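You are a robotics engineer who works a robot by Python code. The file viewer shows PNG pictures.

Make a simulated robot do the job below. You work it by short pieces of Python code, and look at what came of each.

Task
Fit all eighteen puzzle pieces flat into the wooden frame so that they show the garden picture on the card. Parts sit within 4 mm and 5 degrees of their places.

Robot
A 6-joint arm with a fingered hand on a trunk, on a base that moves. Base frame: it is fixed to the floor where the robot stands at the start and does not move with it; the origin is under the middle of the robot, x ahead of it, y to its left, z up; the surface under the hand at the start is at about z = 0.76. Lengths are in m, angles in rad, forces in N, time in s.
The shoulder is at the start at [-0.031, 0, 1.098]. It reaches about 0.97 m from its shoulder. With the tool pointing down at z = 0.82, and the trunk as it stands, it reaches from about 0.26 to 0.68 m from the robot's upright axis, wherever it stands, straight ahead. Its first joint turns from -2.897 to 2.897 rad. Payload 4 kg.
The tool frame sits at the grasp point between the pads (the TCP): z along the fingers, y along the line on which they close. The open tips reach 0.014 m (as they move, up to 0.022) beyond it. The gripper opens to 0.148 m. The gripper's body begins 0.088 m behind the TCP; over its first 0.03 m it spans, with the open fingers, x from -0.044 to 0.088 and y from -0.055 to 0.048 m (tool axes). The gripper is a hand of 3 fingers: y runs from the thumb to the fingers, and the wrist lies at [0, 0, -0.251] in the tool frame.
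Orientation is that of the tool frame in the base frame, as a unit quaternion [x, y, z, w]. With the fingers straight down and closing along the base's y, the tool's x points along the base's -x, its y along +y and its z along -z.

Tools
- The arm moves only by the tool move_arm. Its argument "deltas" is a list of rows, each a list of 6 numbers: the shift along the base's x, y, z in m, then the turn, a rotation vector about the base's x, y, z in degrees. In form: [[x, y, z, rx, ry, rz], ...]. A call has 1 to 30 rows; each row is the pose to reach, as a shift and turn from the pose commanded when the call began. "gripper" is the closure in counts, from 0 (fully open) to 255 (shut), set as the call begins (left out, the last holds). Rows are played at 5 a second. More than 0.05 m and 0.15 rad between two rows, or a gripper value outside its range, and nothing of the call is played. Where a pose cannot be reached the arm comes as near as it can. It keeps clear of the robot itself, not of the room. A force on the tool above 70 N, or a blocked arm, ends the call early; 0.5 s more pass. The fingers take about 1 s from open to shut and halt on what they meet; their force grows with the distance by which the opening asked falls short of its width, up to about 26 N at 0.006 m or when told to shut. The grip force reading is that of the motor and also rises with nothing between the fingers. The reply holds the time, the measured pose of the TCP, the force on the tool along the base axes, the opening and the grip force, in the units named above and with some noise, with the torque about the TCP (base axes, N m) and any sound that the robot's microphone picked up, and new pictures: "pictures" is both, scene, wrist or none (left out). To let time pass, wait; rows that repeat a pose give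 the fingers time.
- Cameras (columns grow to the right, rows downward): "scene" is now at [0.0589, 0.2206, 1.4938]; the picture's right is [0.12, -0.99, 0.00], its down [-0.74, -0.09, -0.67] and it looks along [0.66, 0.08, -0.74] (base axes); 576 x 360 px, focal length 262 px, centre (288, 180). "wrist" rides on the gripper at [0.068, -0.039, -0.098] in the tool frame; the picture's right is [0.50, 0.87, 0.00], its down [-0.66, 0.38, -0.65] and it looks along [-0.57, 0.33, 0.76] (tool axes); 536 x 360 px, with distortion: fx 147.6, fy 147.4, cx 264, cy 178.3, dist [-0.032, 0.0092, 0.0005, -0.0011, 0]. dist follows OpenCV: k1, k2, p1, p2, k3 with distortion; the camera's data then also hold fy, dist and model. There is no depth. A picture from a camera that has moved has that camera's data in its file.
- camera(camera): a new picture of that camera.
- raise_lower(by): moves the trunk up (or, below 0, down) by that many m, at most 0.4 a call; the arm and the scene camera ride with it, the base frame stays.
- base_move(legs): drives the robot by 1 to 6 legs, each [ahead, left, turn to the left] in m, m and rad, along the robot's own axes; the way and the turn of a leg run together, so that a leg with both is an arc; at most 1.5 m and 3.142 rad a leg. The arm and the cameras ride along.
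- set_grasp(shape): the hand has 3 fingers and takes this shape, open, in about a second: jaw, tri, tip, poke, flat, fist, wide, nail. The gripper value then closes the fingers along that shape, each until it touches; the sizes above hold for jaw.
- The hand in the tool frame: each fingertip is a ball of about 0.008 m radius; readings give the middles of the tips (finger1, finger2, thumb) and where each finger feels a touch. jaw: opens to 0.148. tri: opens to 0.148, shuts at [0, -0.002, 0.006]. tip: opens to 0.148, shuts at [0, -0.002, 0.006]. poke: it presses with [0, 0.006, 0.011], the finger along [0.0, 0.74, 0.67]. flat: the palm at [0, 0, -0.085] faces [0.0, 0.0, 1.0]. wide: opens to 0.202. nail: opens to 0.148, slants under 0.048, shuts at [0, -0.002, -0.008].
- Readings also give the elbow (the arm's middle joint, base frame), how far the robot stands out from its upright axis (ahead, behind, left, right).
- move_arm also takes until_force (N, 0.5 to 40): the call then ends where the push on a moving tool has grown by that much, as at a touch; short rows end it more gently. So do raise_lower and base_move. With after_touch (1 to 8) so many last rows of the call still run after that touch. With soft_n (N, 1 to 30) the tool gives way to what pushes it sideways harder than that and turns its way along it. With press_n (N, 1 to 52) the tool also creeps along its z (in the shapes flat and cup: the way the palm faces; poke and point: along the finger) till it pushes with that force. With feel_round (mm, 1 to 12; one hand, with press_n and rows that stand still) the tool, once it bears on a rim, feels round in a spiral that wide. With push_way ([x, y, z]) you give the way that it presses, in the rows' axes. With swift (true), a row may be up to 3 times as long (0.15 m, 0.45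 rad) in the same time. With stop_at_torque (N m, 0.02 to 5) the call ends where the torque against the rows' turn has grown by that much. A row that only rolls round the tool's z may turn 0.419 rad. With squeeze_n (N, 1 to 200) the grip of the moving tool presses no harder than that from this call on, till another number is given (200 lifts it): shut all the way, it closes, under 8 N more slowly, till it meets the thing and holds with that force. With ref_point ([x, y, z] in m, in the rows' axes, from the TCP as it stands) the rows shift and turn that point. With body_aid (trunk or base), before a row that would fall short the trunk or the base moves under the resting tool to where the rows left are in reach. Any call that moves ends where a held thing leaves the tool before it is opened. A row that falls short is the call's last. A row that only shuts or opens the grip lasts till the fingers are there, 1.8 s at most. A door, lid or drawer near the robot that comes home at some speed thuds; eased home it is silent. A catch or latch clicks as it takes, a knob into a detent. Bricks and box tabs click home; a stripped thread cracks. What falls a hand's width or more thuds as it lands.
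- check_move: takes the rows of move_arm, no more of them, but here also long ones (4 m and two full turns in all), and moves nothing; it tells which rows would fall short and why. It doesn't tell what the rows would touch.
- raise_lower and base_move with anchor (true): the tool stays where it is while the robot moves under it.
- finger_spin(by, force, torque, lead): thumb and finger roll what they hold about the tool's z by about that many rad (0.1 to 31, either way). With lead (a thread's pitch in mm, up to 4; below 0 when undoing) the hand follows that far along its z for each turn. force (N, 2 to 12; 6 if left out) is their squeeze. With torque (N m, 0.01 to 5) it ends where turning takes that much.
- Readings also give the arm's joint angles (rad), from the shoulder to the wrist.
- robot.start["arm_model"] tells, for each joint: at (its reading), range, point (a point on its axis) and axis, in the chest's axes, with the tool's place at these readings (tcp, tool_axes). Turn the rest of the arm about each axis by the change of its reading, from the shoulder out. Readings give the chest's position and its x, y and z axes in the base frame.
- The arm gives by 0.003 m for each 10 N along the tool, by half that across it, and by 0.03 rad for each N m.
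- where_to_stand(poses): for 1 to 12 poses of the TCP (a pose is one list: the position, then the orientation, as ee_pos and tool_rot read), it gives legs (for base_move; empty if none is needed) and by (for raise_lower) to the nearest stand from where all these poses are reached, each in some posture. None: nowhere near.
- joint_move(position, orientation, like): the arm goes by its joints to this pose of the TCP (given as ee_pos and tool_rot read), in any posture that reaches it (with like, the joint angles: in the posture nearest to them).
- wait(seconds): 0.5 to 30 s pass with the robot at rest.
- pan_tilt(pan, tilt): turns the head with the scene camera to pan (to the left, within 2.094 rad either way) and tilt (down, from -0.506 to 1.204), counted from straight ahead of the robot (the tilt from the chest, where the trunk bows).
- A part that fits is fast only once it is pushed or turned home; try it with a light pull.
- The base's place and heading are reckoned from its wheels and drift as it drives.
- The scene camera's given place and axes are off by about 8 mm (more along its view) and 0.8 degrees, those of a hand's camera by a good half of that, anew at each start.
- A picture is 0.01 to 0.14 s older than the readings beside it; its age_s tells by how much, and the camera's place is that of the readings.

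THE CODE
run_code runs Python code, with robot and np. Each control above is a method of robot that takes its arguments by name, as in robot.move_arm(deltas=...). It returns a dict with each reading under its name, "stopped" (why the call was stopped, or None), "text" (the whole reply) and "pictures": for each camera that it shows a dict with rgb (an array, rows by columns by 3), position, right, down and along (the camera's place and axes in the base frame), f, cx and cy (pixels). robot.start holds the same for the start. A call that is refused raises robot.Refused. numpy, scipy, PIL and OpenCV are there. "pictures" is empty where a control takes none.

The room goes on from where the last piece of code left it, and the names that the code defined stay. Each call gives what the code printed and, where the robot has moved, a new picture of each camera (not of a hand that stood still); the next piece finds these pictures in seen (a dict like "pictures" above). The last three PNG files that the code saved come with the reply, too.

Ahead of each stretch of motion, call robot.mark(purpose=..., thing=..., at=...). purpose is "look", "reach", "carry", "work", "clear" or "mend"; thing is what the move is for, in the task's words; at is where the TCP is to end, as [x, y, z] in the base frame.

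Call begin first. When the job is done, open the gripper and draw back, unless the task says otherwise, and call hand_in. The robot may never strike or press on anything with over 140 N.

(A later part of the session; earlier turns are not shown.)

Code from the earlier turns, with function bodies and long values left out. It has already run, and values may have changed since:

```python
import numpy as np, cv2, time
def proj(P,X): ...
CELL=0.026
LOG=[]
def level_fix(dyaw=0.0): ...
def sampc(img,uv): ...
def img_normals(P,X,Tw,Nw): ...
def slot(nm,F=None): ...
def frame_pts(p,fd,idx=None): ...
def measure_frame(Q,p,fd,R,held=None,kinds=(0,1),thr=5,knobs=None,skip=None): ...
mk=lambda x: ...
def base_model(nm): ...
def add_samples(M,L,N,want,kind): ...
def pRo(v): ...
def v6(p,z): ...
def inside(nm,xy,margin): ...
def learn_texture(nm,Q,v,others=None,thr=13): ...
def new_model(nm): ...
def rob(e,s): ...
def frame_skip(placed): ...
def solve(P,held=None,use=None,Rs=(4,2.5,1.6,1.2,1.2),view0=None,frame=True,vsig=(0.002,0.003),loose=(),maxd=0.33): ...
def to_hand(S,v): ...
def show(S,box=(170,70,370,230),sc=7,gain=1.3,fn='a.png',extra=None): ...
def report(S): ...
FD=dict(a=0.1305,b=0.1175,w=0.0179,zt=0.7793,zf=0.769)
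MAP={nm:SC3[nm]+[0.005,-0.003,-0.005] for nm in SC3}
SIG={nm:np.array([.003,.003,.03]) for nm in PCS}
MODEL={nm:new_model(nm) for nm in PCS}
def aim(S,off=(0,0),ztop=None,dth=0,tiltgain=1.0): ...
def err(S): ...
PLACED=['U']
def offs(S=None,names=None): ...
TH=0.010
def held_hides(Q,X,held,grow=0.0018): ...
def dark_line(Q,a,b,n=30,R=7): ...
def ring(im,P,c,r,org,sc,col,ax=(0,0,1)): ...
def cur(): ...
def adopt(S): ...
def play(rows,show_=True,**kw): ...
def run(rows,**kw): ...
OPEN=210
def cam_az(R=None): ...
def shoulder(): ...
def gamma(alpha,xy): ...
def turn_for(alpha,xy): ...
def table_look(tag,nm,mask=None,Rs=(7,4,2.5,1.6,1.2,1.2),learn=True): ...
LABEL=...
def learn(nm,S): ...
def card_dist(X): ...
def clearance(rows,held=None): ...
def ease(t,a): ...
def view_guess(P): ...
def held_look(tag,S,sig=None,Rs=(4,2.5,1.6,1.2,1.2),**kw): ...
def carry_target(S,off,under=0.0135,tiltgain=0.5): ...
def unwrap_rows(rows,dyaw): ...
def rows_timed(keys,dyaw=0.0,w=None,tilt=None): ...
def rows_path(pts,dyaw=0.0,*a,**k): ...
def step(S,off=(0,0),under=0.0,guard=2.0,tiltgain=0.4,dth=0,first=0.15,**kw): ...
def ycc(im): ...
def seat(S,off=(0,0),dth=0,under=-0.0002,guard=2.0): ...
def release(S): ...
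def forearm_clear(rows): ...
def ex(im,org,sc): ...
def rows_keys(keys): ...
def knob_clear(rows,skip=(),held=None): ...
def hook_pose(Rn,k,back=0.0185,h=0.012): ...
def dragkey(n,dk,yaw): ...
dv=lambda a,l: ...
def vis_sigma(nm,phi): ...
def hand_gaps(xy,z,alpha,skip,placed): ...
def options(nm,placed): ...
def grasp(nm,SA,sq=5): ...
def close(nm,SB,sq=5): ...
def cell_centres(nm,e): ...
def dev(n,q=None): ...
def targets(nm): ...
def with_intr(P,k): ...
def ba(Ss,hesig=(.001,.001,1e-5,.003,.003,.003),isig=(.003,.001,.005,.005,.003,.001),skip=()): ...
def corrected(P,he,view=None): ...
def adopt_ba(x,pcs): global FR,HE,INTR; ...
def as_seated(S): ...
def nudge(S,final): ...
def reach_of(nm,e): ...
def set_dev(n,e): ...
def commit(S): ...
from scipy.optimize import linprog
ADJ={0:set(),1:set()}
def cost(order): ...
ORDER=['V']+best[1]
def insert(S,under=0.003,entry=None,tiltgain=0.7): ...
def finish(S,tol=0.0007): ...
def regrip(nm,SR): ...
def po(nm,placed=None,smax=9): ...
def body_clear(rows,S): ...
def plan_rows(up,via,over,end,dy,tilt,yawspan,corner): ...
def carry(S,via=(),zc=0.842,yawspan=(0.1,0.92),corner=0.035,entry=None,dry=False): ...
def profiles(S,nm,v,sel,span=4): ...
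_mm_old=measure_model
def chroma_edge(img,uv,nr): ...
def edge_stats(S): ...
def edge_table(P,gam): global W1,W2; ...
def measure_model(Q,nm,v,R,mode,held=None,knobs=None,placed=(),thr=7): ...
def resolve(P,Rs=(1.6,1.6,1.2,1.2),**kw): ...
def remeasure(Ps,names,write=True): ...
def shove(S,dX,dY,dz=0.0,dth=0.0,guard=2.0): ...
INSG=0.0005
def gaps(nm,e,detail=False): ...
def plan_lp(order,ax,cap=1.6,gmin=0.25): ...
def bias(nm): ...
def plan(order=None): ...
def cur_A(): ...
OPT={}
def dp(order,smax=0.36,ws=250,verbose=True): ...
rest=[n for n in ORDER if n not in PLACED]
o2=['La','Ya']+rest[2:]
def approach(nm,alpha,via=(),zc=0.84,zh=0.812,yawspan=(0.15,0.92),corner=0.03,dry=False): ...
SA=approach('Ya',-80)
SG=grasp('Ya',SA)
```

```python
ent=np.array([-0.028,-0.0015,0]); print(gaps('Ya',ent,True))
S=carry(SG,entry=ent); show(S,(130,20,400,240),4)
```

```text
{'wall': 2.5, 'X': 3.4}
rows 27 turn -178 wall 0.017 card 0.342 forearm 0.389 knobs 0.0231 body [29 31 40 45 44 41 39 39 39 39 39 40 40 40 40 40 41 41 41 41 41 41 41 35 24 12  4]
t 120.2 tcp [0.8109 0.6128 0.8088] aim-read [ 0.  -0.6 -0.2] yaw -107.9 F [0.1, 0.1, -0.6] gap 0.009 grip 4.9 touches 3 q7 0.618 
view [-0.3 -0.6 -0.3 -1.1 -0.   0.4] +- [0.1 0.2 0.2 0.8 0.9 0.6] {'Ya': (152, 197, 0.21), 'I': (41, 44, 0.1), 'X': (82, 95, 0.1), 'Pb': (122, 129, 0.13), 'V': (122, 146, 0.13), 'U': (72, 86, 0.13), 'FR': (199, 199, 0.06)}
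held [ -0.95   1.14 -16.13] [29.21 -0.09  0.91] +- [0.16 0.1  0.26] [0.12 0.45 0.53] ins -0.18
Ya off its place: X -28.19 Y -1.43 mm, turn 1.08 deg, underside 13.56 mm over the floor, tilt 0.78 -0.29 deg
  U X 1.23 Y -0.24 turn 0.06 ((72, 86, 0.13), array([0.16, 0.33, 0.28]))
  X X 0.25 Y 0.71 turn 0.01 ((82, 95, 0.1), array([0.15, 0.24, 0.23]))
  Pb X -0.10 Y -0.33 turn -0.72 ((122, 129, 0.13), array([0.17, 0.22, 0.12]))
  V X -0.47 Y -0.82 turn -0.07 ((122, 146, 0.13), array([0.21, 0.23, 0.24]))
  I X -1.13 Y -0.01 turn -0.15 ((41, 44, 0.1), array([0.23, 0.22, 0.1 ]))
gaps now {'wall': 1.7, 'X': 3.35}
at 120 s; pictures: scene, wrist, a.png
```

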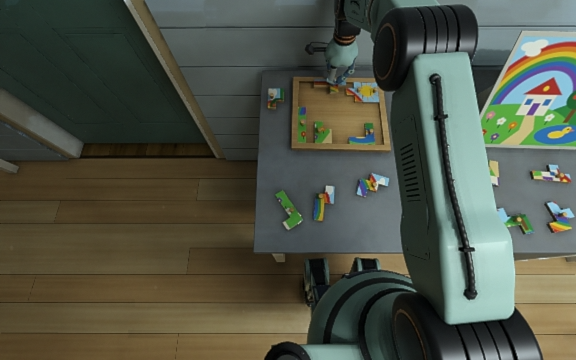

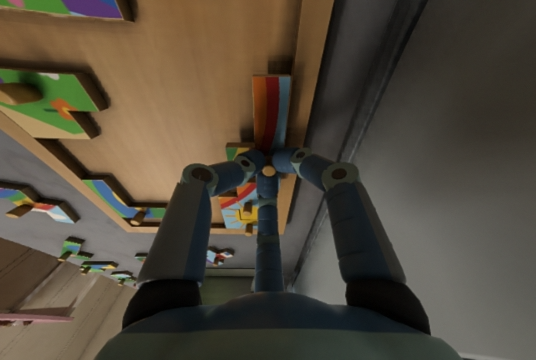

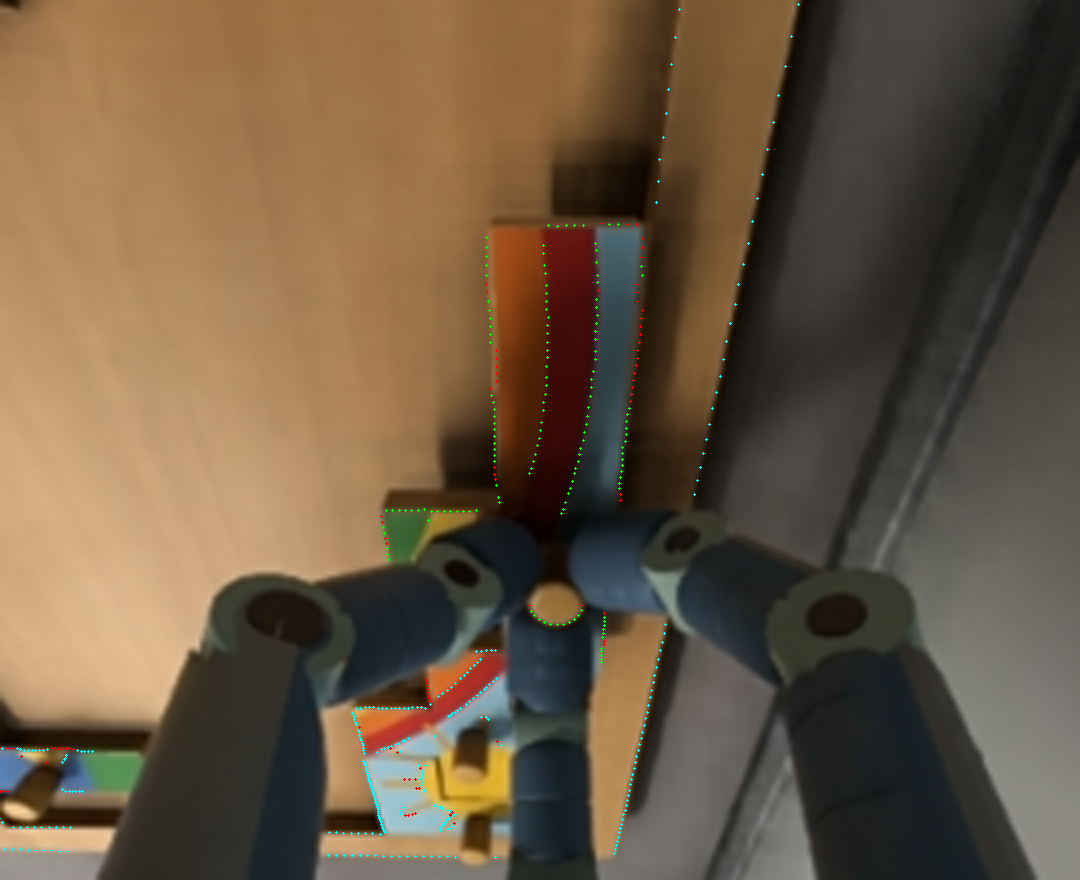

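```python
def via_rows(S,way,tiltgain=0.7):
    rows=[]
    for (X_,Y_,un,th) in way:
        d,D=aim(S,(X_*1e-3,Y_*1e-3),FD['zf']+TH+un*1e-3,np.radians(th),tiltgain); rows.append([*d,*np.degrees(D.as_rotvec())])
    return rows
rows=via_rows(S,[(-28.2,-1.3,11,0),(-28.2,-1.0,6.5,0),(-28,0.35,2.5,0)]); print(np.round(rows,4))
play(rows,until_force=2.0); S=held_look('Ya2',S); commit(S); print(gaps('Ya',S['err'],True), gaps('Ya',S['err']*[0,1,1],True))
```

```text
[[ 0.0002  0.0002 -0.0026 -0.5445  0.2094 -1.075 ]
 [ 0.0005  0.0003 -0.0071 -0.5445  0.2094 -1.075 ]
 [ 0.0018  0.0003 -0.0111 -0.5445  0.2094 -1.075 ]]
t 121.3 tcp [0.8119 0.6118 0.8002] aim-read [ 0.6  0.8 -2.8] yaw -109.0 F [-0.1, -0.1, 0.6] gap 0.009 grip 5.0 touches 3 q7 0.644 
view [ 0.5  1.3 -1.6 -0.7  1.   2. ] +- [0.1 0.2 0.2 0.7 0.9 0.6] {'Ya': (158, 200, 0.12), 'I': (36, 37, 0.08), 'X': (105, 111, 0.1), 'Pb': (122, 131, 0.13), 'V': (142, 147, 0.13), 'U': (74, 85, 0.1), 'FR': (185, 186, 0.05)}
held [ -1.15   1.2  -15.86] [29.24  0.1   0.9 ] +- [0.17 0.09 0.25] [0.1  0.41 0.51] ins 0.05
Ya off its place: X -28.68 Y 0.58 mm, turn 0.14 deg, underside 3.95 mm over the floor, tilt 0.23 -0.57 deg
{'wall': 0.33, 'X': 4.06} {'wall': 0.33, 'X': 0.95}
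at 121 s; pictures: scene, wrist
```

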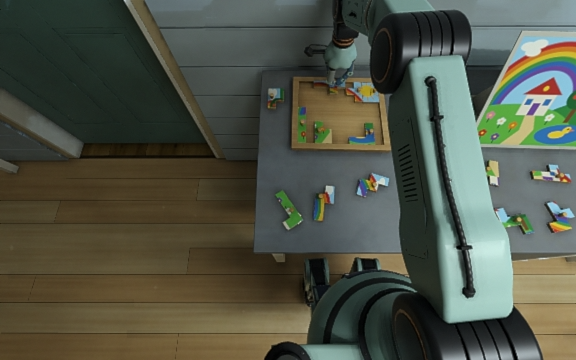

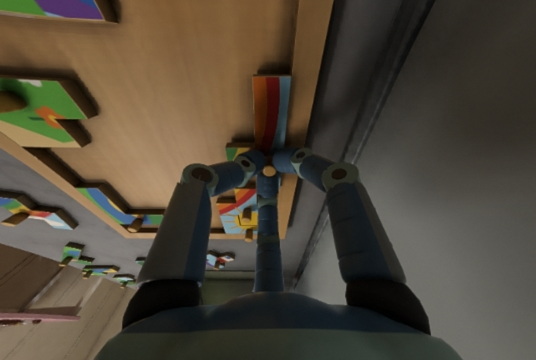

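```python
rows=via_rows(S,[(-24,0.45,3.5,0),(-17,0.4,3.1,0),(-9,0.35,2.7,0),(-2.5,0.3,2.4,0),(0.1,0.3,2.2,0)])
r=play(rows,until_force=2.0); S=held_look('Ya2',S); commit(S); print(gaps('Ya',S['err'],True))
if r['stopped'] is None and abs(S['err'][0])<0.003: S,ok=finish(S,tol=0.0009)
show(S,(170,20,370,240),4)
```

```text
t 122.9 tcp [0.8171 0.5836 0.7967] aim-read [0.2 1.1 0.1] yaw -109.0 F [-0.3, -0.6, 0.5] gap 0.0085 grip 5.1 touches 3 q7 0.599 
view [ 1.   1.5 -0.9  2.8 -0.3  2.1] +- [0.1 0.3 0.2 0.8 0.9 0.7] {'Ya': (147, 200, 0.16), 'X': (27, 32, 0.08), 'Pb': (75, 82, 0.15), 'V': (157, 175, 0.16), 'U': (71, 81, 0.14), 'FR': (175, 175, 0.06)}
held [ -1.16   1.11 -15.61] [29.28  0.2   0.73] +- [0.16 0.09 0.24] [0.1  0.41 0.52] ins 0.22
Ya off its place: X -0.19 Y 1.04 mm, turn 0.20 deg, underside 1.39 mm over the floor, tilt -0.05 -0.12 deg
{'wall': -0.18, 'X': 1.41}
Ya entry [ 0.4  0.3 -0. ] {'wall': 0.7, 'X': 0.63} final [ 0.5  0.  -0. ] {'wall': 1.0, 'X': 0.33}
cmd [-0.9  -0.86 -1.49] [ 0.   0.  -0.2]
t 123.7 tcp [0.8159 0.5828 0.7952] aim-read [ 1.3  1.4 -0.8] yaw -109.3 F [-0.8, -1.4, -0.3] gap 0.0085 grip 4.6 touches 3 q7 0.607 
view [ 0.8  1.3 -0.7 -1.6  2.5 -0.2] +- [0.1 0.3 0.2 0.8 0.9 0.7] {'Ya': (165, 198, 0.13), 'X': (32, 37, 0.12), 'Pb': (75, 83, 0.13), 'V': (168, 171, 0.13), 'U': (78, 87, 0.16), 'FR': (171, 172, 0.07)}
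held [ -1.23   1.34 -15.51] [28.74  0.81  0.96] +- [0.15 0.09 0.23] [0.1  0.41 0.52] ins 0.22
Ya off its place: X 0.66 Y -0.34 mm, turn -0.81 deg, underside 0.13 mm over the floor, tilt -0.06 -0.71 deg
Ya off its place: X 0.68 Y -0.44 mm, turn -1.04 deg, underside -0.00 mm over the floor, tilt 0.00 -0.01 deg
(126, 147, 0.16) {'wall': 0.26, 'X': -0.78}
miss 1.22
nudge [0.41 0.23 0.  ] [0.   0.   1.04]
t 124.3 tcp [0.8147 0.583  0.7967] aim-read [ 2.4  1.2 -2.3] yaw -108.1 F [-0.7, 0.0, 0.3] gap 0.0085 grip 5.2 touches 3 q7 0.583 
Ya off its place: X 0.42 Y -0.28 mm, turn -0.07 deg, underside -0.00 mm over the floor, tilt 0.00 -0.01 deg
(126, 147, 0.16) {'wall': 1.2, 'X': 0.23}
miss 0.34
at 124 s; pictures: scene, wrist, a.png
```

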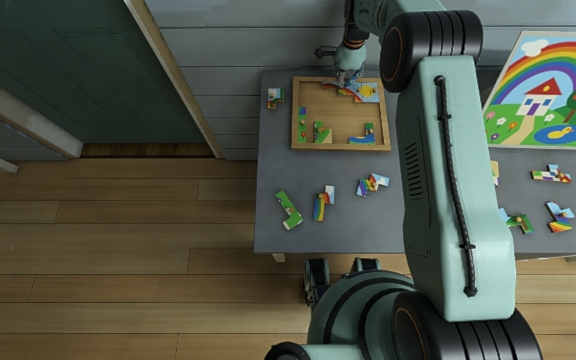

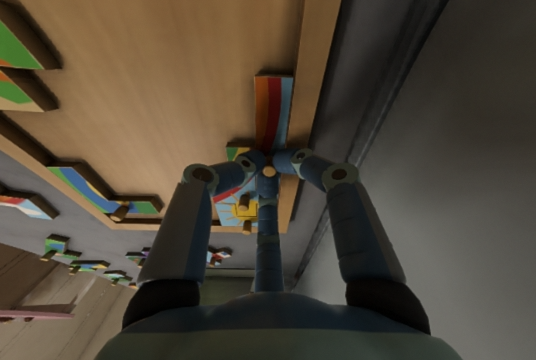

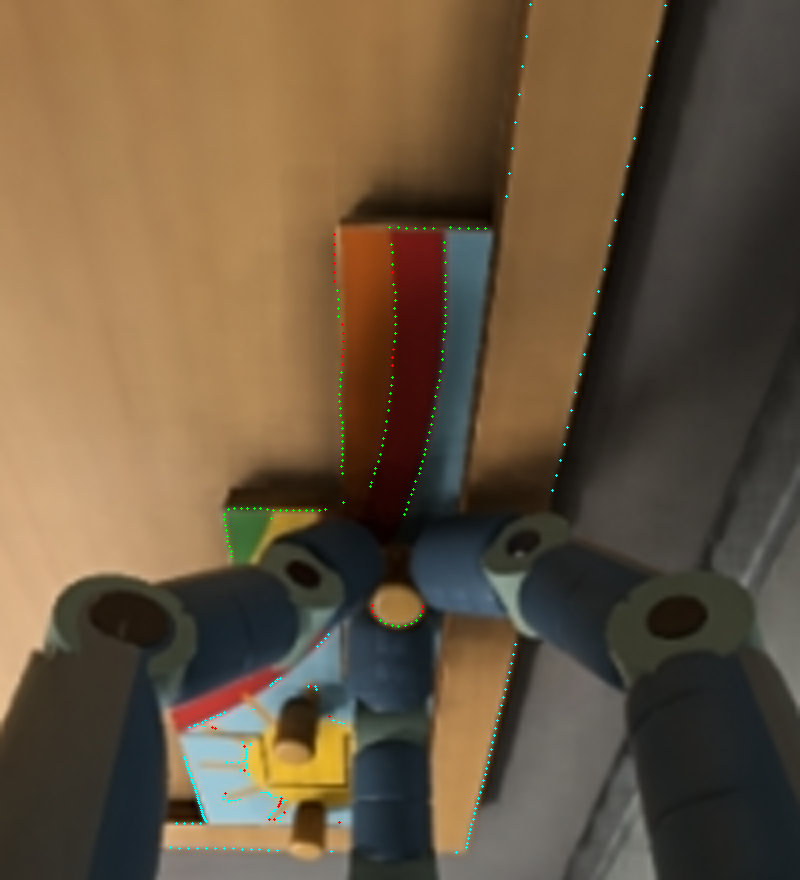

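```python
S=release(S); print(cur_A()); plan(); po('La',smax=0.36)
```

```text
t 125.3 tcp [0.8148 0.5831 0.7968] aim-read [ 1.8  1.1 -2.2] yaw -108.1 F [-0.8, 0.4, 0.2] gap 0.0269 grip 0.1 touches 0 q7 0.583 ['mean force: [-0.05, 0.3, -0.12]']
view [ 1.8  1.1 -2.2  0.4 -1.2  1.2] +- [0.1 0.2 0.2 0.8 0.8 0.6] {'Ya': (113, 117, 0.12), 'X': (58, 68, 0.11), 'Pb': (63, 71, 0.13), 'V': (143, 156, 0.13), 'U': (77, 90, 0.08), 'FR': (169, 169, 0.05)}
  U X 1.22 Y -0.07 turn -0.08 ((77, 90, 0.08), array([0.15, 0.3 , 0.26]))
  X X -0.08 Y 0.04 turn 0.34 ((58, 68, 0.11), array([0.15, 0.24, 0.22]))
  Pb X -0.08 Y -0.38 turn -0.81 ((63, 71, 0.13), array([0.19, 0.22, 0.17]))
  V X -0.47 Y -0.81 turn -0.16 ((143, 156, 0.13), array([0.2 , 0.2 , 0.21]))
  Ya X 0.57 Y -0.67 turn -0.05 ((113, 117, 0.12), array([0.12, 0.24, 0.15]))
101.97857918058479
cost -115.26
La  final -0.00 -0.13 room 1.40 1.60
Pa  final -0.00  0.65 room 1.60 1.60
Na  final  1.20  0.22 room 1.60 1.60
Fa  final -0.00 -0.00 room 1.60 1.60
Yb  final -0.62 -0.88 room 1.60 1.07
W   final -0.62 -0.00 room 1.60 1.00
Nb  final  0.58 -0.75 room 0.98 1.60
Lb  final -0.00 -0.00 room 1.09 1.33
Za  final  0.58  0.22 room 1.60 1.60
Fb  final -1.37  0.45 room 1.60 1.55
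Zb  final  0.58  0.45 room 1.60 1.48
T   final -0.00 -0.00 room 1.36 1.60
{'al': -155.0, 'A1': 205.0, 'A2': -10.397, 'sig': 0.259, 'knob': 0.006, 'wall': 0.131}
{'al': 75.0, 'A1': 75.0, 'A2': 219.603, 'sig': 0.313, 'knob': 0.009, 'wall': 0.167}
{'al': 80.0, 'A1': 80.0, 'A2': 224.603, 'sig': 0.284, 'knob': 0.007, 'wall': 0.169}
{'al': 85.0, 'A1': 85.0, 'A2': 229.603, 'sig': 0.27, 'knob': 0.006, 'wall': 0.172}
at 125 s; pictures: scene, wrist
```

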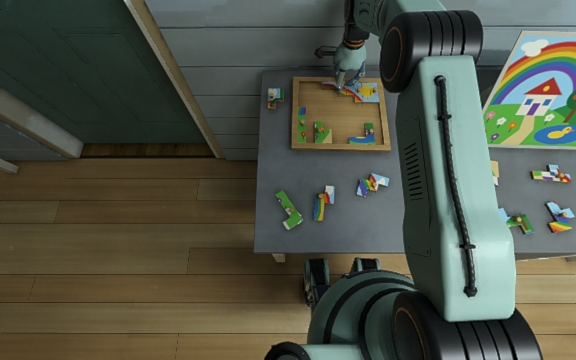

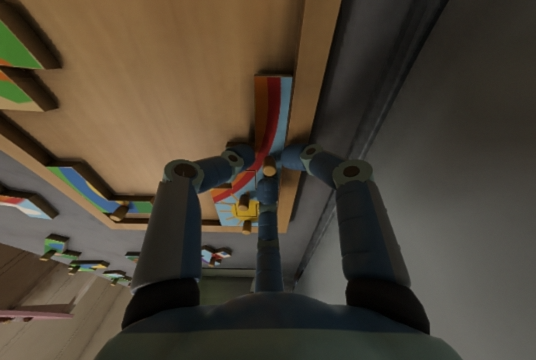

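```python
SA=approach('La',77); SG=grasp('La',SA); show(SG,(150,20,400,240),4)
```

```text
rows 16 turn -25 wall 0.017 card 0.315 forearm 0.364 knobs 0.0040
t 128.8 tcp [0.3682 0.6621 0.8133] aim-read [-1.3  0.2 -1.3] yaw -133.1 F [-0.4, -0.2, 0.9] gap 0.0268 grip 0.1 touches 0 q7 2.138 
view [ 0.1  1.3 -0.8 -0.6 -0.   2.4] +- [0.4 0.6 0.2 1.2 1.1 1.3] {'Na': (94, 95, 0.14), 'La': (117, 125, 0.09), 'Pb': (58, 60, 0.06), 'FR': (196, 197, 0.06)}
La at [0.3669 0.6623] 135.4 knob in tool [-1.6 -0.4 41.6]
t 130.0 tcp [0.3659 0.6599 0.7872] aim-read [ 0.9  2.2 -0.5] yaw -133.0 F [-0.1, 0.2, 0.1] gap 0.0268 grip 0.1 touches 0 q7 2.426 
view [ 1.   1.1 -1.5  1.7 -2.2  0.2] +- [0.5 0.5 0.2 1.1 1.1 1.5] {'Na': (95, 98, 0.13), 'La': (85, 108, 0.15), 'Pb': (10, 10, 0.07), 'FR': (149, 149, 0.06)}
La at [0.3673 0.6624] 135.6 knob in tool [ 1.3 -0.8 14.8]
learned 39 8
t 131.4 tcp [0.366  0.6599 0.7872] aim-read [ 1.   1.1 -1.5] yaw -133.0 F [0.3, 0.3, 0.6] gap 0.0087 grip 4.8 touches 3 q7 2.426 ['mean force: [-0.09, -0.06, 0.04]']
view [ 1.   1.1 -1.7  1.5 -2.1  0.4] +- [0.3 0.3 0.2 0.6 0.8 0.7] {'La': (134, 156, 0.12), 'Na': (84, 88, 0.12), 'Pb': (10, 10, 0.08), 'FR': (148, 149, 0.05)}
held [ -1.48   0.08 -14.72] [-91.07  -0.19   0.3 ] +- [0.09 0.12 0.21] [0.18 0.34 0.36] ins 0.09
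at 131 s; pictures: scene, wrist, a.png
```

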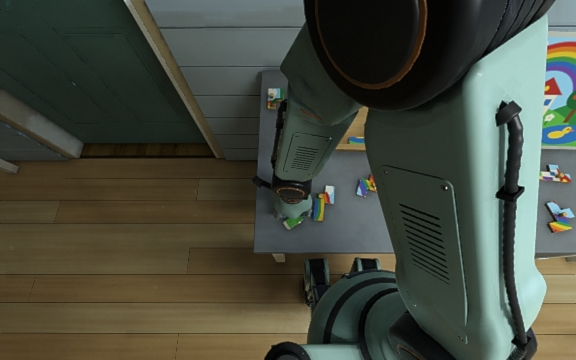

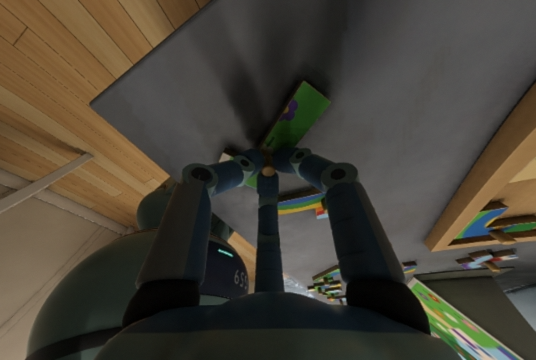

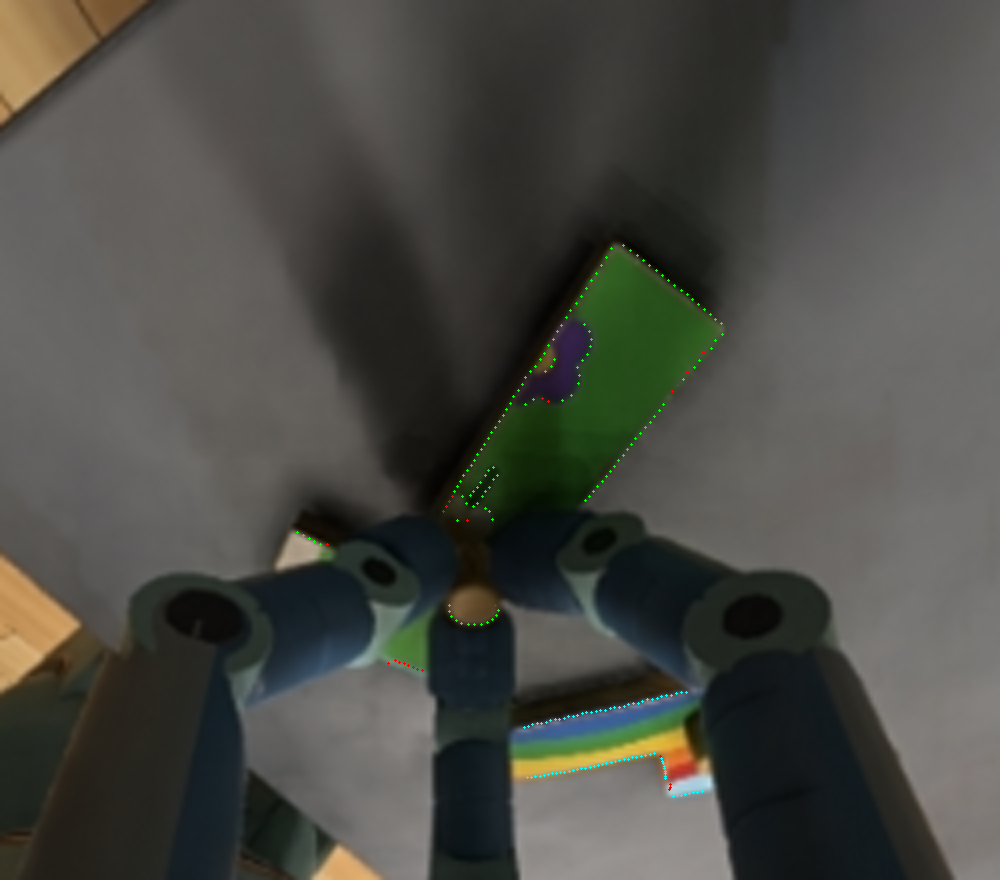

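```python
S=carry(SG); show(S,(150,20,400,240),4)
```

```text
La entry [-0.7  0.2 -0. ] {'wall': 1.2, 'Pb': 1.19, 'I': 1.17} final [ 0.  -0.1 -0. ] {'wall': 0.9, 'Pb': 0.49, 'I': 1.87}
rows 23 turn 144 wall 0.166 card 0.400 forearm 0.477 knobs 0.0081 body [28 30 40 49 52 51 51 51 51 50 55 45 42 42 42 42 42 42 42 36 25 12  4]
t 136.5 tcp [0.6466 0.658  0.8095] aim-read [ 1.4  2.8 -2.4] yaw 11.0 F [0.3, -0.6, 0.9] gap 0.0085 grip 5.1 touches 3 q7 -1.241 
view [ 0.1  1.6 -0.7  0.4  1.8  1.6] +- [0.1 0.1 0.1 0.7 0.7 0.5] {'La': (133, 160, 0.15), 'I': (42, 43, 0.11), 'Ya': (28, 48, 0.14), 'X': (81, 111, 0.2), 'Pa': (77, 115, 0.26), 'Pb': (109, 116, 0.11), 'V': (30, 33, 0.08), 'U': (103, 133, 0.2), 'FR': (177, 177, 0.06)}
held [ -1.23   0.08 -15.14] [-90.98   0.57  -0.34] +- [0.11 0.13 0.24] [0.17 0.47 0.27] ins 0.03
La off its place: X 0.31 Y -1.00 mm, turn -0.07 deg, underside 14.76 mm over the floor, tilt 0.75 -0.58 deg
  U X 1.05 Y -0.20 turn 0.40 ((103, 133, 0.2), array([0.18, 0.16, 0.2 ]))
  X X 0.57 Y -0.81 turn 0.34 ((81, 111, 0.2), array([0.2 , 0.21, 0.25]))
  Pb X -0.00 Y -0.28 turn -0.44 ((109, 116, 0.11), array([0.11, 0.14, 0.11]))
  V X 0.33 Y -0.90 turn -0.32 ((30, 33, 0.08), array([0.18, 0.19, 0.13]))
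  I X -0.89 Y 0.05 turn 0.04 ((42, 43, 0.11), array([0.14, 0.15, 0.16]))
  Ya X 0.23 Y -0.52 turn -0.11 ((28, 48, 0.14), array([0.28, 0.23, 0.36]))
gaps now {'wall': -0.02, 'Pb': 0.1, 'I': 2.08}
at 136 s; pictures: scene, wrist, a.png
```

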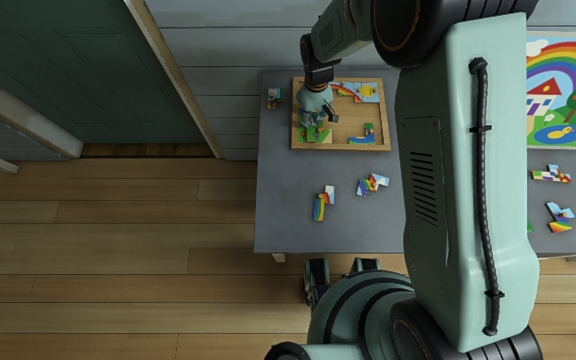

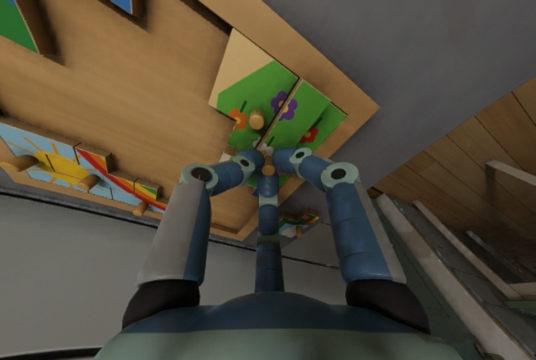

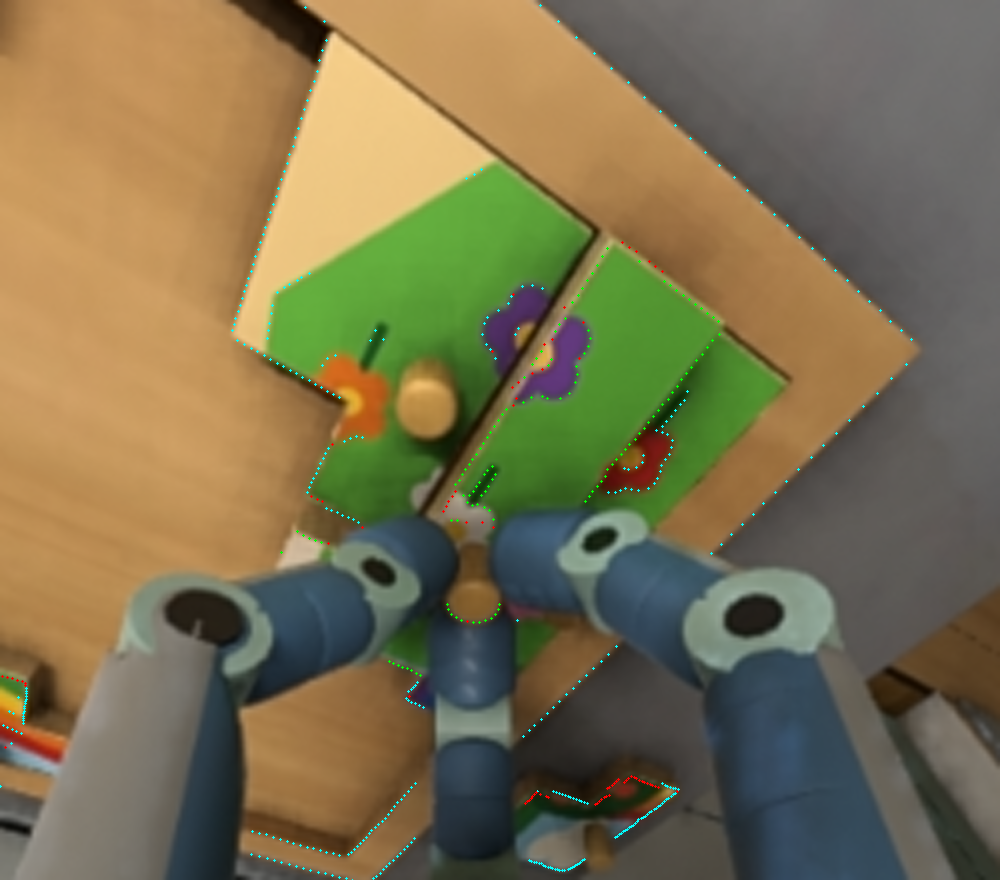

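```python
from scipy.ndimage import gaussian_filter
def targets(nm,verbose=True):
    b=bias(nm); G=np.stack(np.meshgrid(np.arange(-40,41)*1e-4,np.arange(-40,41)*1e-4,np.radians(np.arange(-1.6,1.61,.1)),indexing='ij'),-1); sh=G.shape[:3]; G=G.reshape(-1,3)
    g=np.concatenate([gaps(nm,G[i:i+20000]) for i in range(0,len(G),20000)])
    pr=gaussian_filter((g>0).reshape(sh).astype(float),(6,6,2.5),mode='nearest').ravel()
    dist=np.linalg.norm(G[:,:2]-b,axis=1)+np.abs(G[:,2])*0.05
    ie=np.argmax(pr-12*dist); entry=G[ie]; final=G[np.argmax(np.minimum(g,0.0003)*3-dist)]
    if verbose: print(nm,'entry',(entry*[1e3,1e3,57.3]).round(2),'p %.2f'%pr[ie],gaps(nm,entry,True),'final',(final*[1e3,1e3,57.3]).round(2),gaps(nm,final,True))
    return entry,final
S=insert(S)
if S['under']<0.0055: S,ok=finish(S,tol=0.0009)
show(S,(170,20,370,240),4)
```

```text
La entry [-0.4  0.8 -0.2] p 0.94 {'wall': 1.75, 'Pb': 1.25, 'I': 1.23} final [ 0.  -0.2  0. ] {'wall': 0.8, 'Pb': 0.63, 'I': 1.86}
cmd [  1.76   1.15 -11.77] [-0.52  0.4  -0.13]
t 137.5 tcp [0.6493 0.6598 0.7962] aim-read [-0.9  1.   0.7] yaw 10.9 F [0.0, -0.3, 0.6] gap 0.0085 grip 5.4 touches 3 q7 -1.229 
view [ 0.1  1.4 -0.5  0.2  1.2  3.1] +- [0.1 0.1 0.1 0.7 0.8 0.7] {'La': (133, 160, 0.1), 'I': (59, 64, 0.08), 'Ya': (37, 56, 0.18), 'X': (85, 112, 0.2), 'Pa': (69, 115, 0.2), 'Pb': (108, 115, 0.1), 'U': (76, 102, 0.19), 'FR': (166, 166, 0.06)}
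held [ -1.9    0.19 -14.56] [-90.36   0.62  -0.53] +- [0.09 0.12 0.24] [0.13 0.48 0.29] ins -0.06
La off its place: X -0.70 Y 1.17 mm, turn 0.54 deg, underside 2.38 mm over the floor, tilt 0.23 -0.37 deg
gaps now {'wall': 2.04, 'Pb': 0.82, 'I': 0.82}
La entry [-0.3  0.8 -0.2] p 0.95 {'wall': 1.75, 'Pb': 1.25, 'I': 1.36} final [ 0.  -0.2  0. ] {'wall': 0.8, 'Pb': 0.72, 'I': 1.89}
cmd [-1.22 -0.95 -2.48] [ 0.    0.   -0.54]
t 138.2 tcp [0.648  0.659  0.7943] aim-read [ 0.2  1.2 -1. ] yaw 10.4 F [-0.4, 0.0, 0.1] gap 0.0085 grip 4.9 touches 3 q7 -1.22 
view [-0.1  1.3 -0.5  0.3  1.2  3. ] +- [0.1 0.1 0.1 0.7 0.7 0.6] {'La': (129, 160, 0.09), 'I': (55, 60, 0.08), 'Ya': (32, 53, 0.22), 'X': (79, 113, 0.2), 'Pa': (72, 116, 0.24), 'Pb': (101, 107, 0.11), 'U': (78, 104, 0.2), 'FR': (166, 167, 0.06)}
held [ -1.75  -0.08 -14.26] [-90.39   0.4   -0.63] +- [0.08 0.11 0.22] [0.14 0.45 0.25] ins 0.08
La off its place: X 0.09 Y -0.37 mm, turn -0.03 deg, underside 0.76 mm over the floor, tilt 0.04 -0.51 deg
La off its place: X -0.02 Y -0.11 mm, turn -0.16 deg, underside 0.01 mm over the floor, tilt 0.00 -0.01 deg
(57, 65, 0.14) {'wall': 0.86, 'Pb': 0.92, 'I': 1.69}
miss 0.23
at 138 s; pictures: scene, wrist, a.png
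```

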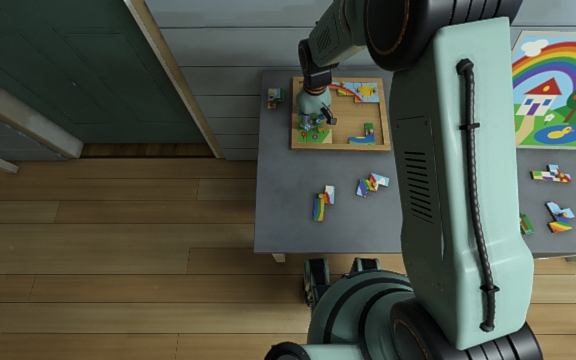

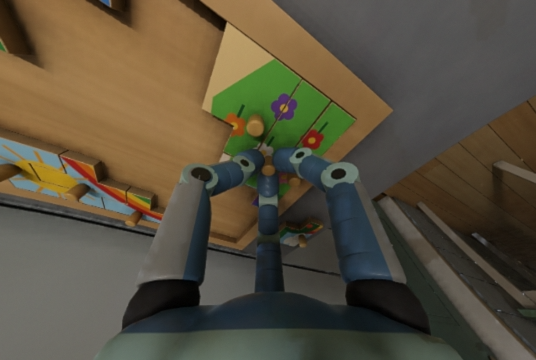

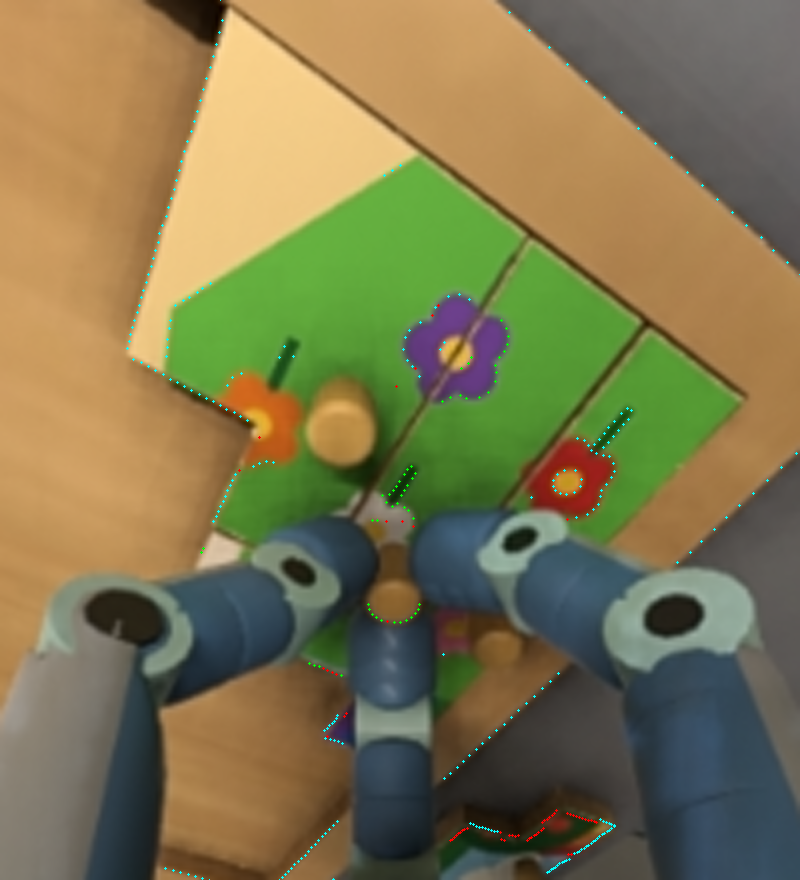

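```python
S=release(S); print(cur_A()); plan(); rest=[n for n in ORDER if n not in PLACED]; OPT.clear(); dp(rest); po('Pa',smax=0.36)
```

```text
t 139.3 tcp [0.6481 0.659  0.7943] aim-read [-0.2  1.3 -0.5] yaw 10.4 F [0.7, 0.4, 0.2] gap 0.0259 grip 0.0 touches 0 q7 -1.22 ['mean force: [0.17, 0.07, 0.05]']
view [-0.2  1.4 -0.4  0.2  1.1  3.4] +- [0.1 0.1 0.1 0.7 0.7 0.6] {'I': (41, 42, 0.08), 'Ya': (6, 16, 0.64), 'X': (77, 114, 0.21), 'Pa': (71, 116, 0.19), 'La': (51, 59, 0.1), 'Pb': (93, 99, 0.09), 'U': (78, 105, 0.22), 'FR': (166, 167, 0.05)}
  U X 1.22 Y -0.09 turn 0.21 ((78, 105, 0.22), array([0.21, 0.2 , 0.21]))
  X X 0.77 Y -0.81 turn 0.40 ((77, 114, 0.21), array([0.21, 0.22, 0.25]))
  Pb X 0.08 Y -0.23 turn -0.49 ((93, 99, 0.09), array([0.12, 0.14, 0.12]))
  I X -0.80 Y 0.08 turn -0.10 ((41, 42, 0.08), array([0.13, 0.13, 0.13]))
  Ya X 0.56 Y -0.73 turn -0.09 ((6, 16, 0.64), array([0.38, 0.47, 0.4 ]))
  La X -0.26 Y -0.08 turn -0.11 ((51, 59, 0.1), array([0.15, 0.16, 0.25]))
220.62614345370116
cost -104.87
Pa  final -0.00  0.65 room 1.60 1.60
Na  final  1.20  0.22 room 1.60 1.60
Fa  final -0.00 -0.00 room 1.60 1.60
Yb  final -0.45 -0.84 room 1.60 1.05
W   final -0.45 -0.00 room 1.60 1.00
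Nb  final  0.75 -0.75 room 0.97 1.60
Lb  final  0.00 -0.00 room 1.00 1.33
Za  final  0.75  0.22 room 1.60 1.60
Fb  final -1.20  0.45 room 1.60 1.53
Zb  final  0.75  0.45 room 1.60 1.48
T   final -0.00 -0.00 room 1.34 1.60
Pa  al -125  turn in    14 carry   -91  A2  144 sig 0.27 knob 0.013 wall 0.065
Na  al -175  turn in    41 carry    95  A2  280 sig 0.24 knob 0.044 wall 0.040
Fa  al -160  turn in   -80 carry  -105  A2   95 sig 0.26 knob 0.030 wall 0.087
Yb  al   90  turn in    -5 carry    95  A2  185 sig 0.23 knob 0.026 wall 0.111
W   al  165  turn in   -20 carry   108  A2  273 sig 0.33 knob 0.006 wall 0.043
Nb  al  165  turn in  -108 carry   -91  A2   74 sig 0.36 knob 0.033 wall 0.190
Lb  al    5  turn in   -69 carry   135  A2  140 sig 0.29 knob 0.015 wall 0.180
Za  al  140  turn in    -0 carry    -1  A2  139 sig 0.29 knob 0.015 wall 0.100
Fb  al  130  turn in    -9 carry   149  A2  279 sig 0.32 knob 0.011 wall 0.094
Zb  al -140  turn in   -59 carry   -11  A2  209 sig 0.33 knob 0.007 wall 0.141
T   al -120  turn in    31 carry  -169  A2   71 sig 0.26 knob 0.009 wall 0.164
{'al': -180.0, 'A1': 180.0, 'A2': 88.657, 'sig': 0.318, 'knob': 0.009, 'wall': 0.054}
{'al': -175.0, 'A1': 185.0, 'A2': 93.657, 'sig': 0.324, 'knob': 0.008, 'wall': 0.053}
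{'al': -170.0, 'A1': 190.0, 'A2': 98.657, 'sig': 0.354, 'knob': 0.008, 'wall': 0.052}
{'al': -140.0, 'A1': 220.0, 'A2': 128.657, 'sig': 0.327, 'knob': 0.018, 'wall': 0.059}
{'al': -135.0, 'A1': 225.0, 'A2': 133.657, 'sig': 0.302, 'knob': 0.017, 'wall': 0.061}
{'al': -130.0, 'A1': 230.0, 'A2': 138.657, 'sig': 0.278, 'knob': 0.015, 'wall': 0.064}
{'al': -125.0, 'A1': 235.0, 'A2': 143.657, 'sig': 0.275, 'knob': 0.013, 'wall': 0.065}
{'al': -120.0, 'A1': 240.0, 'A2': 148.657, 'sig': 0.275, 'knob': 0.011, 'wall': 0.065}
{'al': -115.0, 'A1': 245.0, 'A2': 153.657, 'sig': 0.277, 'knob': 0.009, 'wall': 0.065}
{'al': -110.0, 'A1': 250.0, 'A2': 158.657, 'sig': 0.281, 'knob': 0.008, 'wall': 0.065}
{'al': -105.0, 'A1': 255.0, 'A2': 163.657, 'sig': 0.311, 'knob': 0.008, 'wall': 0.065}
{'al': -100.0, 'A1': 260.0, 'A2': 168.657, 'sig': 0.323, 'knob': 0.008, 'wall': 0.065}
{'al': -95.0, 'A1': 265.0, 'A2': 173.657, 'sig': 0.335, 'knob': 0.009, 'wall': 0.065}
{'al': -90.0, 'A1': 270.0, 'A2': 178.657, 'sig': 0.357, 'knob': 0.011, 'wall': 0.065}
{'al': -60.0, 'A1': 300.0, 'A2': 208.657, 'sig': 0.341, 'knob': 0.009, 'wall': 0.054}
{'al': -55.0, 'A1': 305.0, 'A2': 213.657, 'sig': 0.299, 'knob': 0.008, 'wall': 0.053}
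{'al': -50.0, 'A1': 310.0, 'A2': 218.657, 'sig': 0.282, 'knob': 0.008, 'wall': 0.052}
{'al': -5.0, 'A1': -5.0, 'A2': 263.657, 'sig': 0.289, 'knob': 0.013, 'wall': 0.02}
{'al': 0.0, 'A1': 0.0, 'A2': 268.657, 'sig': 0.287, 'knob': 0.011, 'wall': 0.018}
{'al': 5.0, 'A1': 5.0, 'A2': 273.657, 'sig': 0.289, 'knob': 0.009, 'wall': 0.017}
{'al': 10.0, 'A1': 10.0, 'A2': 278.657, 'sig': 0.314, 'knob': 0.008, 'wall': 0.016}
{'al': 15.0, 'A1': 15.0, 'A2': 283.657, 'sig': 0.292, 'knob': 0.008, 'wall': 0.016}
{'al': 165.0, 'A1': 165.0, 'A2': 73.657, 'sig': 0.356, 'knob': 0.014, 'wall': 0.058}
{'al': 170.0, 'A1': 170.0, 'A2': 78.657, 'sig': 0.341, 'knob': 0.012, 'wall': 0.056}
{'al': 175.0, 'A1': 175.0, 'A2': 83.657, 'sig': 0.325, 'knob': 0.01, 'wall': 0.055}
at 139 s; pictures: scene, wrist
```

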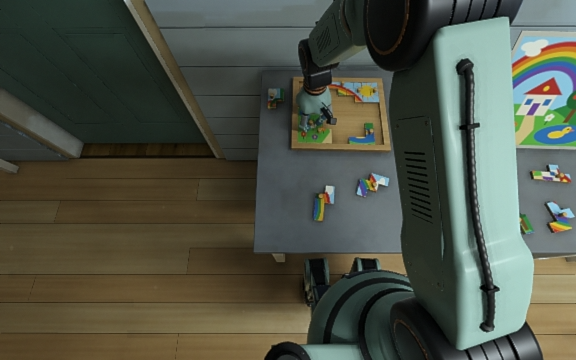

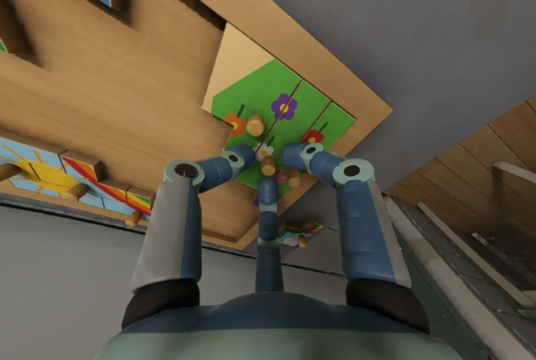

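```python
try: SA=approach('Pa',-125)
except AssertionError as e: print('check',e); SA=LOG[-1]['S']
show(SA,(150,20,400,240),4)
```

```text
rows 8 turn 14 wall 0.065 card 0.400 forearm 0.479 knobs 0.0042
t 141.4 tcp [0.7267 0.802  0.8115] aim-read [-0.4  1.3  0.5] yaw 24.9 F [-0.6, -0.1, -0.4] gap 0.0259 grip 0.1 touches 0 q7 -1.372 
view [-0.7  1.1  0.2  0.7  1.9  0.3] +- [0.3 0.1 0.2 1.8 2.3 0.8] {'I': (10, 10, 0.09), 'Ya': (18, 34, 0.37), 'Pa': (89, 115, 0.09), 'FR': (135, 135, 0.06)}
Pa at [0.7271 0.8033] 11.9 knob in tool [-1.4 -0.2 40.8]
at 141 s; pictures: scene, wrist, a.png
```

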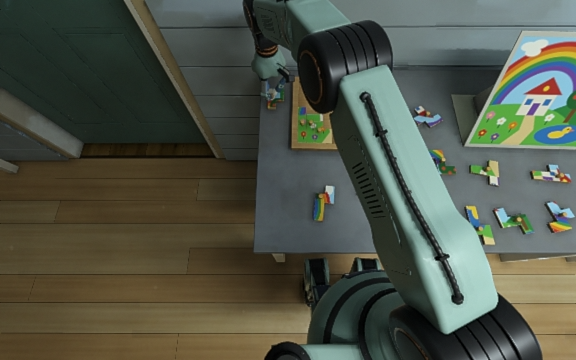

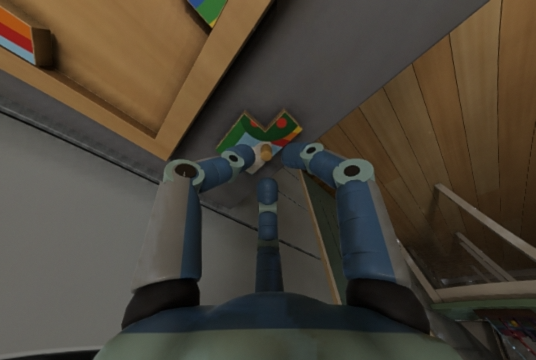

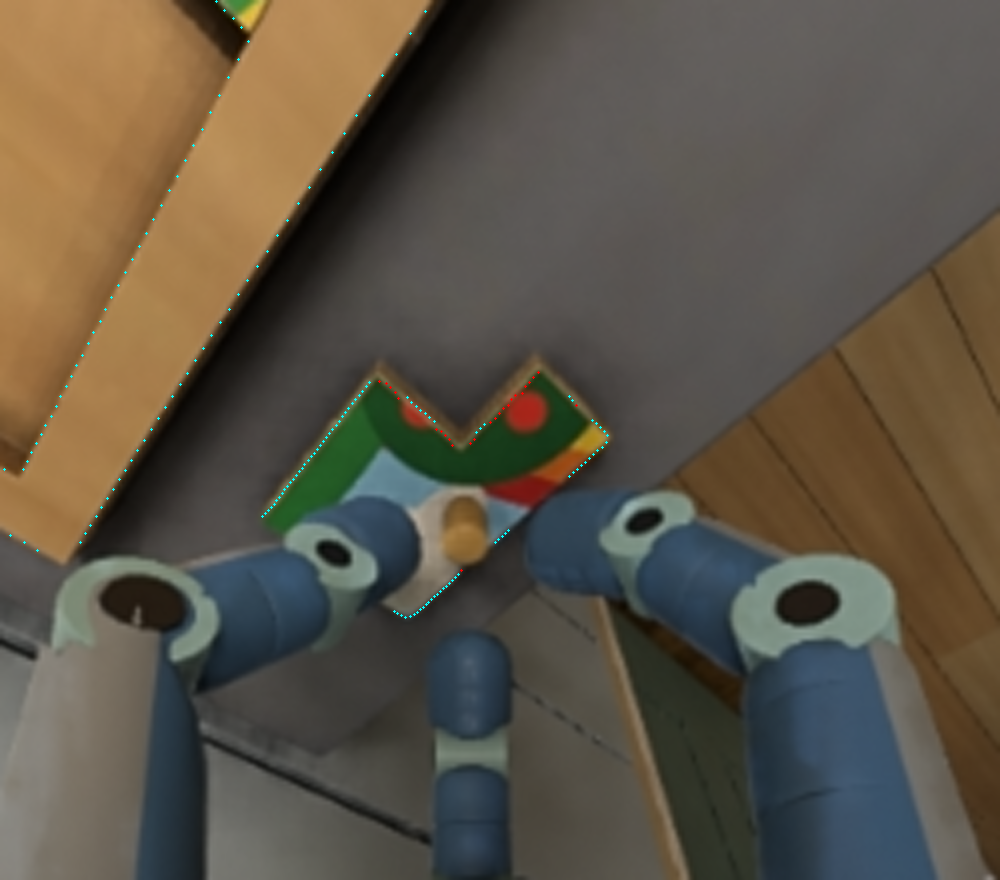

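```python
def measure_model(Q,nm,v,R,mode,held=None,knobs=None,placed=(),thr=7):
    i,tg,nr=_mm_old(Q,nm,v,R,mode,held,knobs,placed,thr)
    if len(i)==0 or R>=2: return i,tg,nr
    M=MODEL[nm]; Rp,o=pRo(v); X=M['L'][i]@Rp.T+o; uv,_,sc=img_normals(Q,X,M['T'][i]@Rp.T,M['N'][i]@Rp.T); band=-((proj(Q,X-TH*Rp[:,2])-uv)*nr).sum(1)
    out=M['kind'][i]==0; vis=out&(band>0.1); tg=tg.copy(); keep=np.ones(len(i),bool); LW=np.array([.3,.59,.11])
    darker=(sampc(Q['rgb'],tg+nr*1.3)-sampc(Q['rgb'],tg-nr*1.3))@LW<-8
    comp=np.where(out,np.where(vis,np.where(darker,-0.00033,0.0002),-0.0002),0)*np.minimum(sc,1400); tg+=comp[:,None]*nr
    if vis.any():
        j=np.nonzero(vis)[0]; off,ok=chroma_edge(Q['rgb'],uv[j],nr[j]); ok&=sc[j]>700
        tg[j[ok]]=uv[j[ok]]+(off-0.00033*np.minimum(sc[j],1400))[ok,None]*nr[j[ok]]; keep[j[~ok&(band[j]<2.5)&(sc[j]>700)]]=False
    return i[keep],tg[keep],nr[keep]
SA=resolve(SA['raw']); report(SA); SA['raw']['S']=SA; MAP['Pa']=SA['pieces']['Pa'].copy(); adopt(SA)
SG=grasp('Pa',SA); S=carry(SG); show(S,(150,20,400,240),4)
```

```text
view [-0.6  1.1  0.3  0.3  2.9  0.2] +- [0.3 0.1 0.2 1.9 2.3 0.8] {'I': (10, 10, 0.09), 'Ya': (22, 34, 0.21), 'Pa': (99, 115, 0.09), 'FR': (135, 135, 0.05)}
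t 142.2 tcp [0.7276 0.8028 0.7877] aim-read [-0.2  1.  -1. ] yaw 24.8 F [-0.7, 1.1, 0.6] gap 0.0259 grip 0.0 touches 0 q7 -1.372 
view [-0.2  1.1 -0.4 -1.5  2.5  0.8] +- [0.4 0.1 0.3 1.9 2.3 0.9] {'Pa': (59, 73, 0.11), 'FR': (117, 117, 0.09)}
Pa at [0.7272 0.8033] 11.5 knob in tool [ 0.3 -0.3 16.4]
learned 29 38
t 143.7 tcp [0.7265 0.8027 0.787 ] aim-read [0.9 1.2 0.3] yaw 24.9 F [-0.4, -0.1, 0.0] gap 0.0092 grip 5.4 touches 3 q7 -1.372 ['mean force: [-0.02, -0.29, -0.02]']
view [ 0.7  1.2  0.1 -2.3  2.1  0.2] +- [0.3 0.  0.2 0.9 0.9 0.6] {'Pa': (119, 138, 0.13), 'FR': (126, 126, 0.08)}
held [ -0.77   1.15 -16.2 ] [-13.69   0.05  -0.38] +- [0.15 0.09 0.23] [0.16 0.33 0.27] ins 0.04
Pa entry [-0.9 -0.9  0. ] p 1.00 {'wall': 1.9, 'U': 1.79, 'X': 2.19} final [0.  0.6 0. ] {'wall': 1.0, 'U': 0.29, 'X': 0.69}
rows 16 turn -91 wall 0.061 card 0.230 forearm 0.286 knobs 0.0214 body [32 32 31 32 36 38 38 39 39 40 40 40 36 19  8  4]
t 147.4 tcp [0.7525 0.4915 0.8092] aim-read [ 1.3  2.7 -0.7] yaw -66.2 F [-0.2, 0.0, -1.0] gap 0.0085 grip 5.4 touches 3 q7 -0.286 
view [ 0.9  2.2 -1.2  2.5  0.1  1.8] +- [0.1 0.1 0.1 0.7 0.9 0.8] {'Pa': (115, 135, 0.1), 'Ya': (156, 168, 0.13), 'X': (44, 52, 0.16), 'Za': (108, 114, 0.12), 'Fb': (49, 51, 0.1), 'V': (90, 123, 0.25), 'U': (55, 61, 0.11), 'FR': (153, 161, 0.06)}
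held [ -1.04   1.28 -16.07] [-14.3    0.5    0.61] +- [0.18 0.1  0.28] [0.17 0.43 0.33] ins 0.07
Pa off its place: X -0.71 Y -1.35 mm, turn -0.66 deg, underside 13.08 mm over the floor, tilt 0.54 -0.05 deg
  U X 0.91 Y -0.23 turn -0.03 ((55, 61, 0.11), array([0.21, 0.19, 0.27]))
  X X 0.33 Y -0.40 turn 0.35 ((44, 52, 0.16), array([0.22, 0.23, 0.34]))
  V X -0.16 Y -0.92 turn 0.28 ((90, 123, 0.25), array([0.12, 0.1 , 0.14]))
  Ya X 0.21 Y -0.51 turn 0.08 ((156, 168, 0.13), array([0.12, 0.2 , 0.13]))
gaps now {'wall': 1.56, 'U': 2.11, 'X': 2.0}
at 147 s; pictures: scene, wrist, a.png
```

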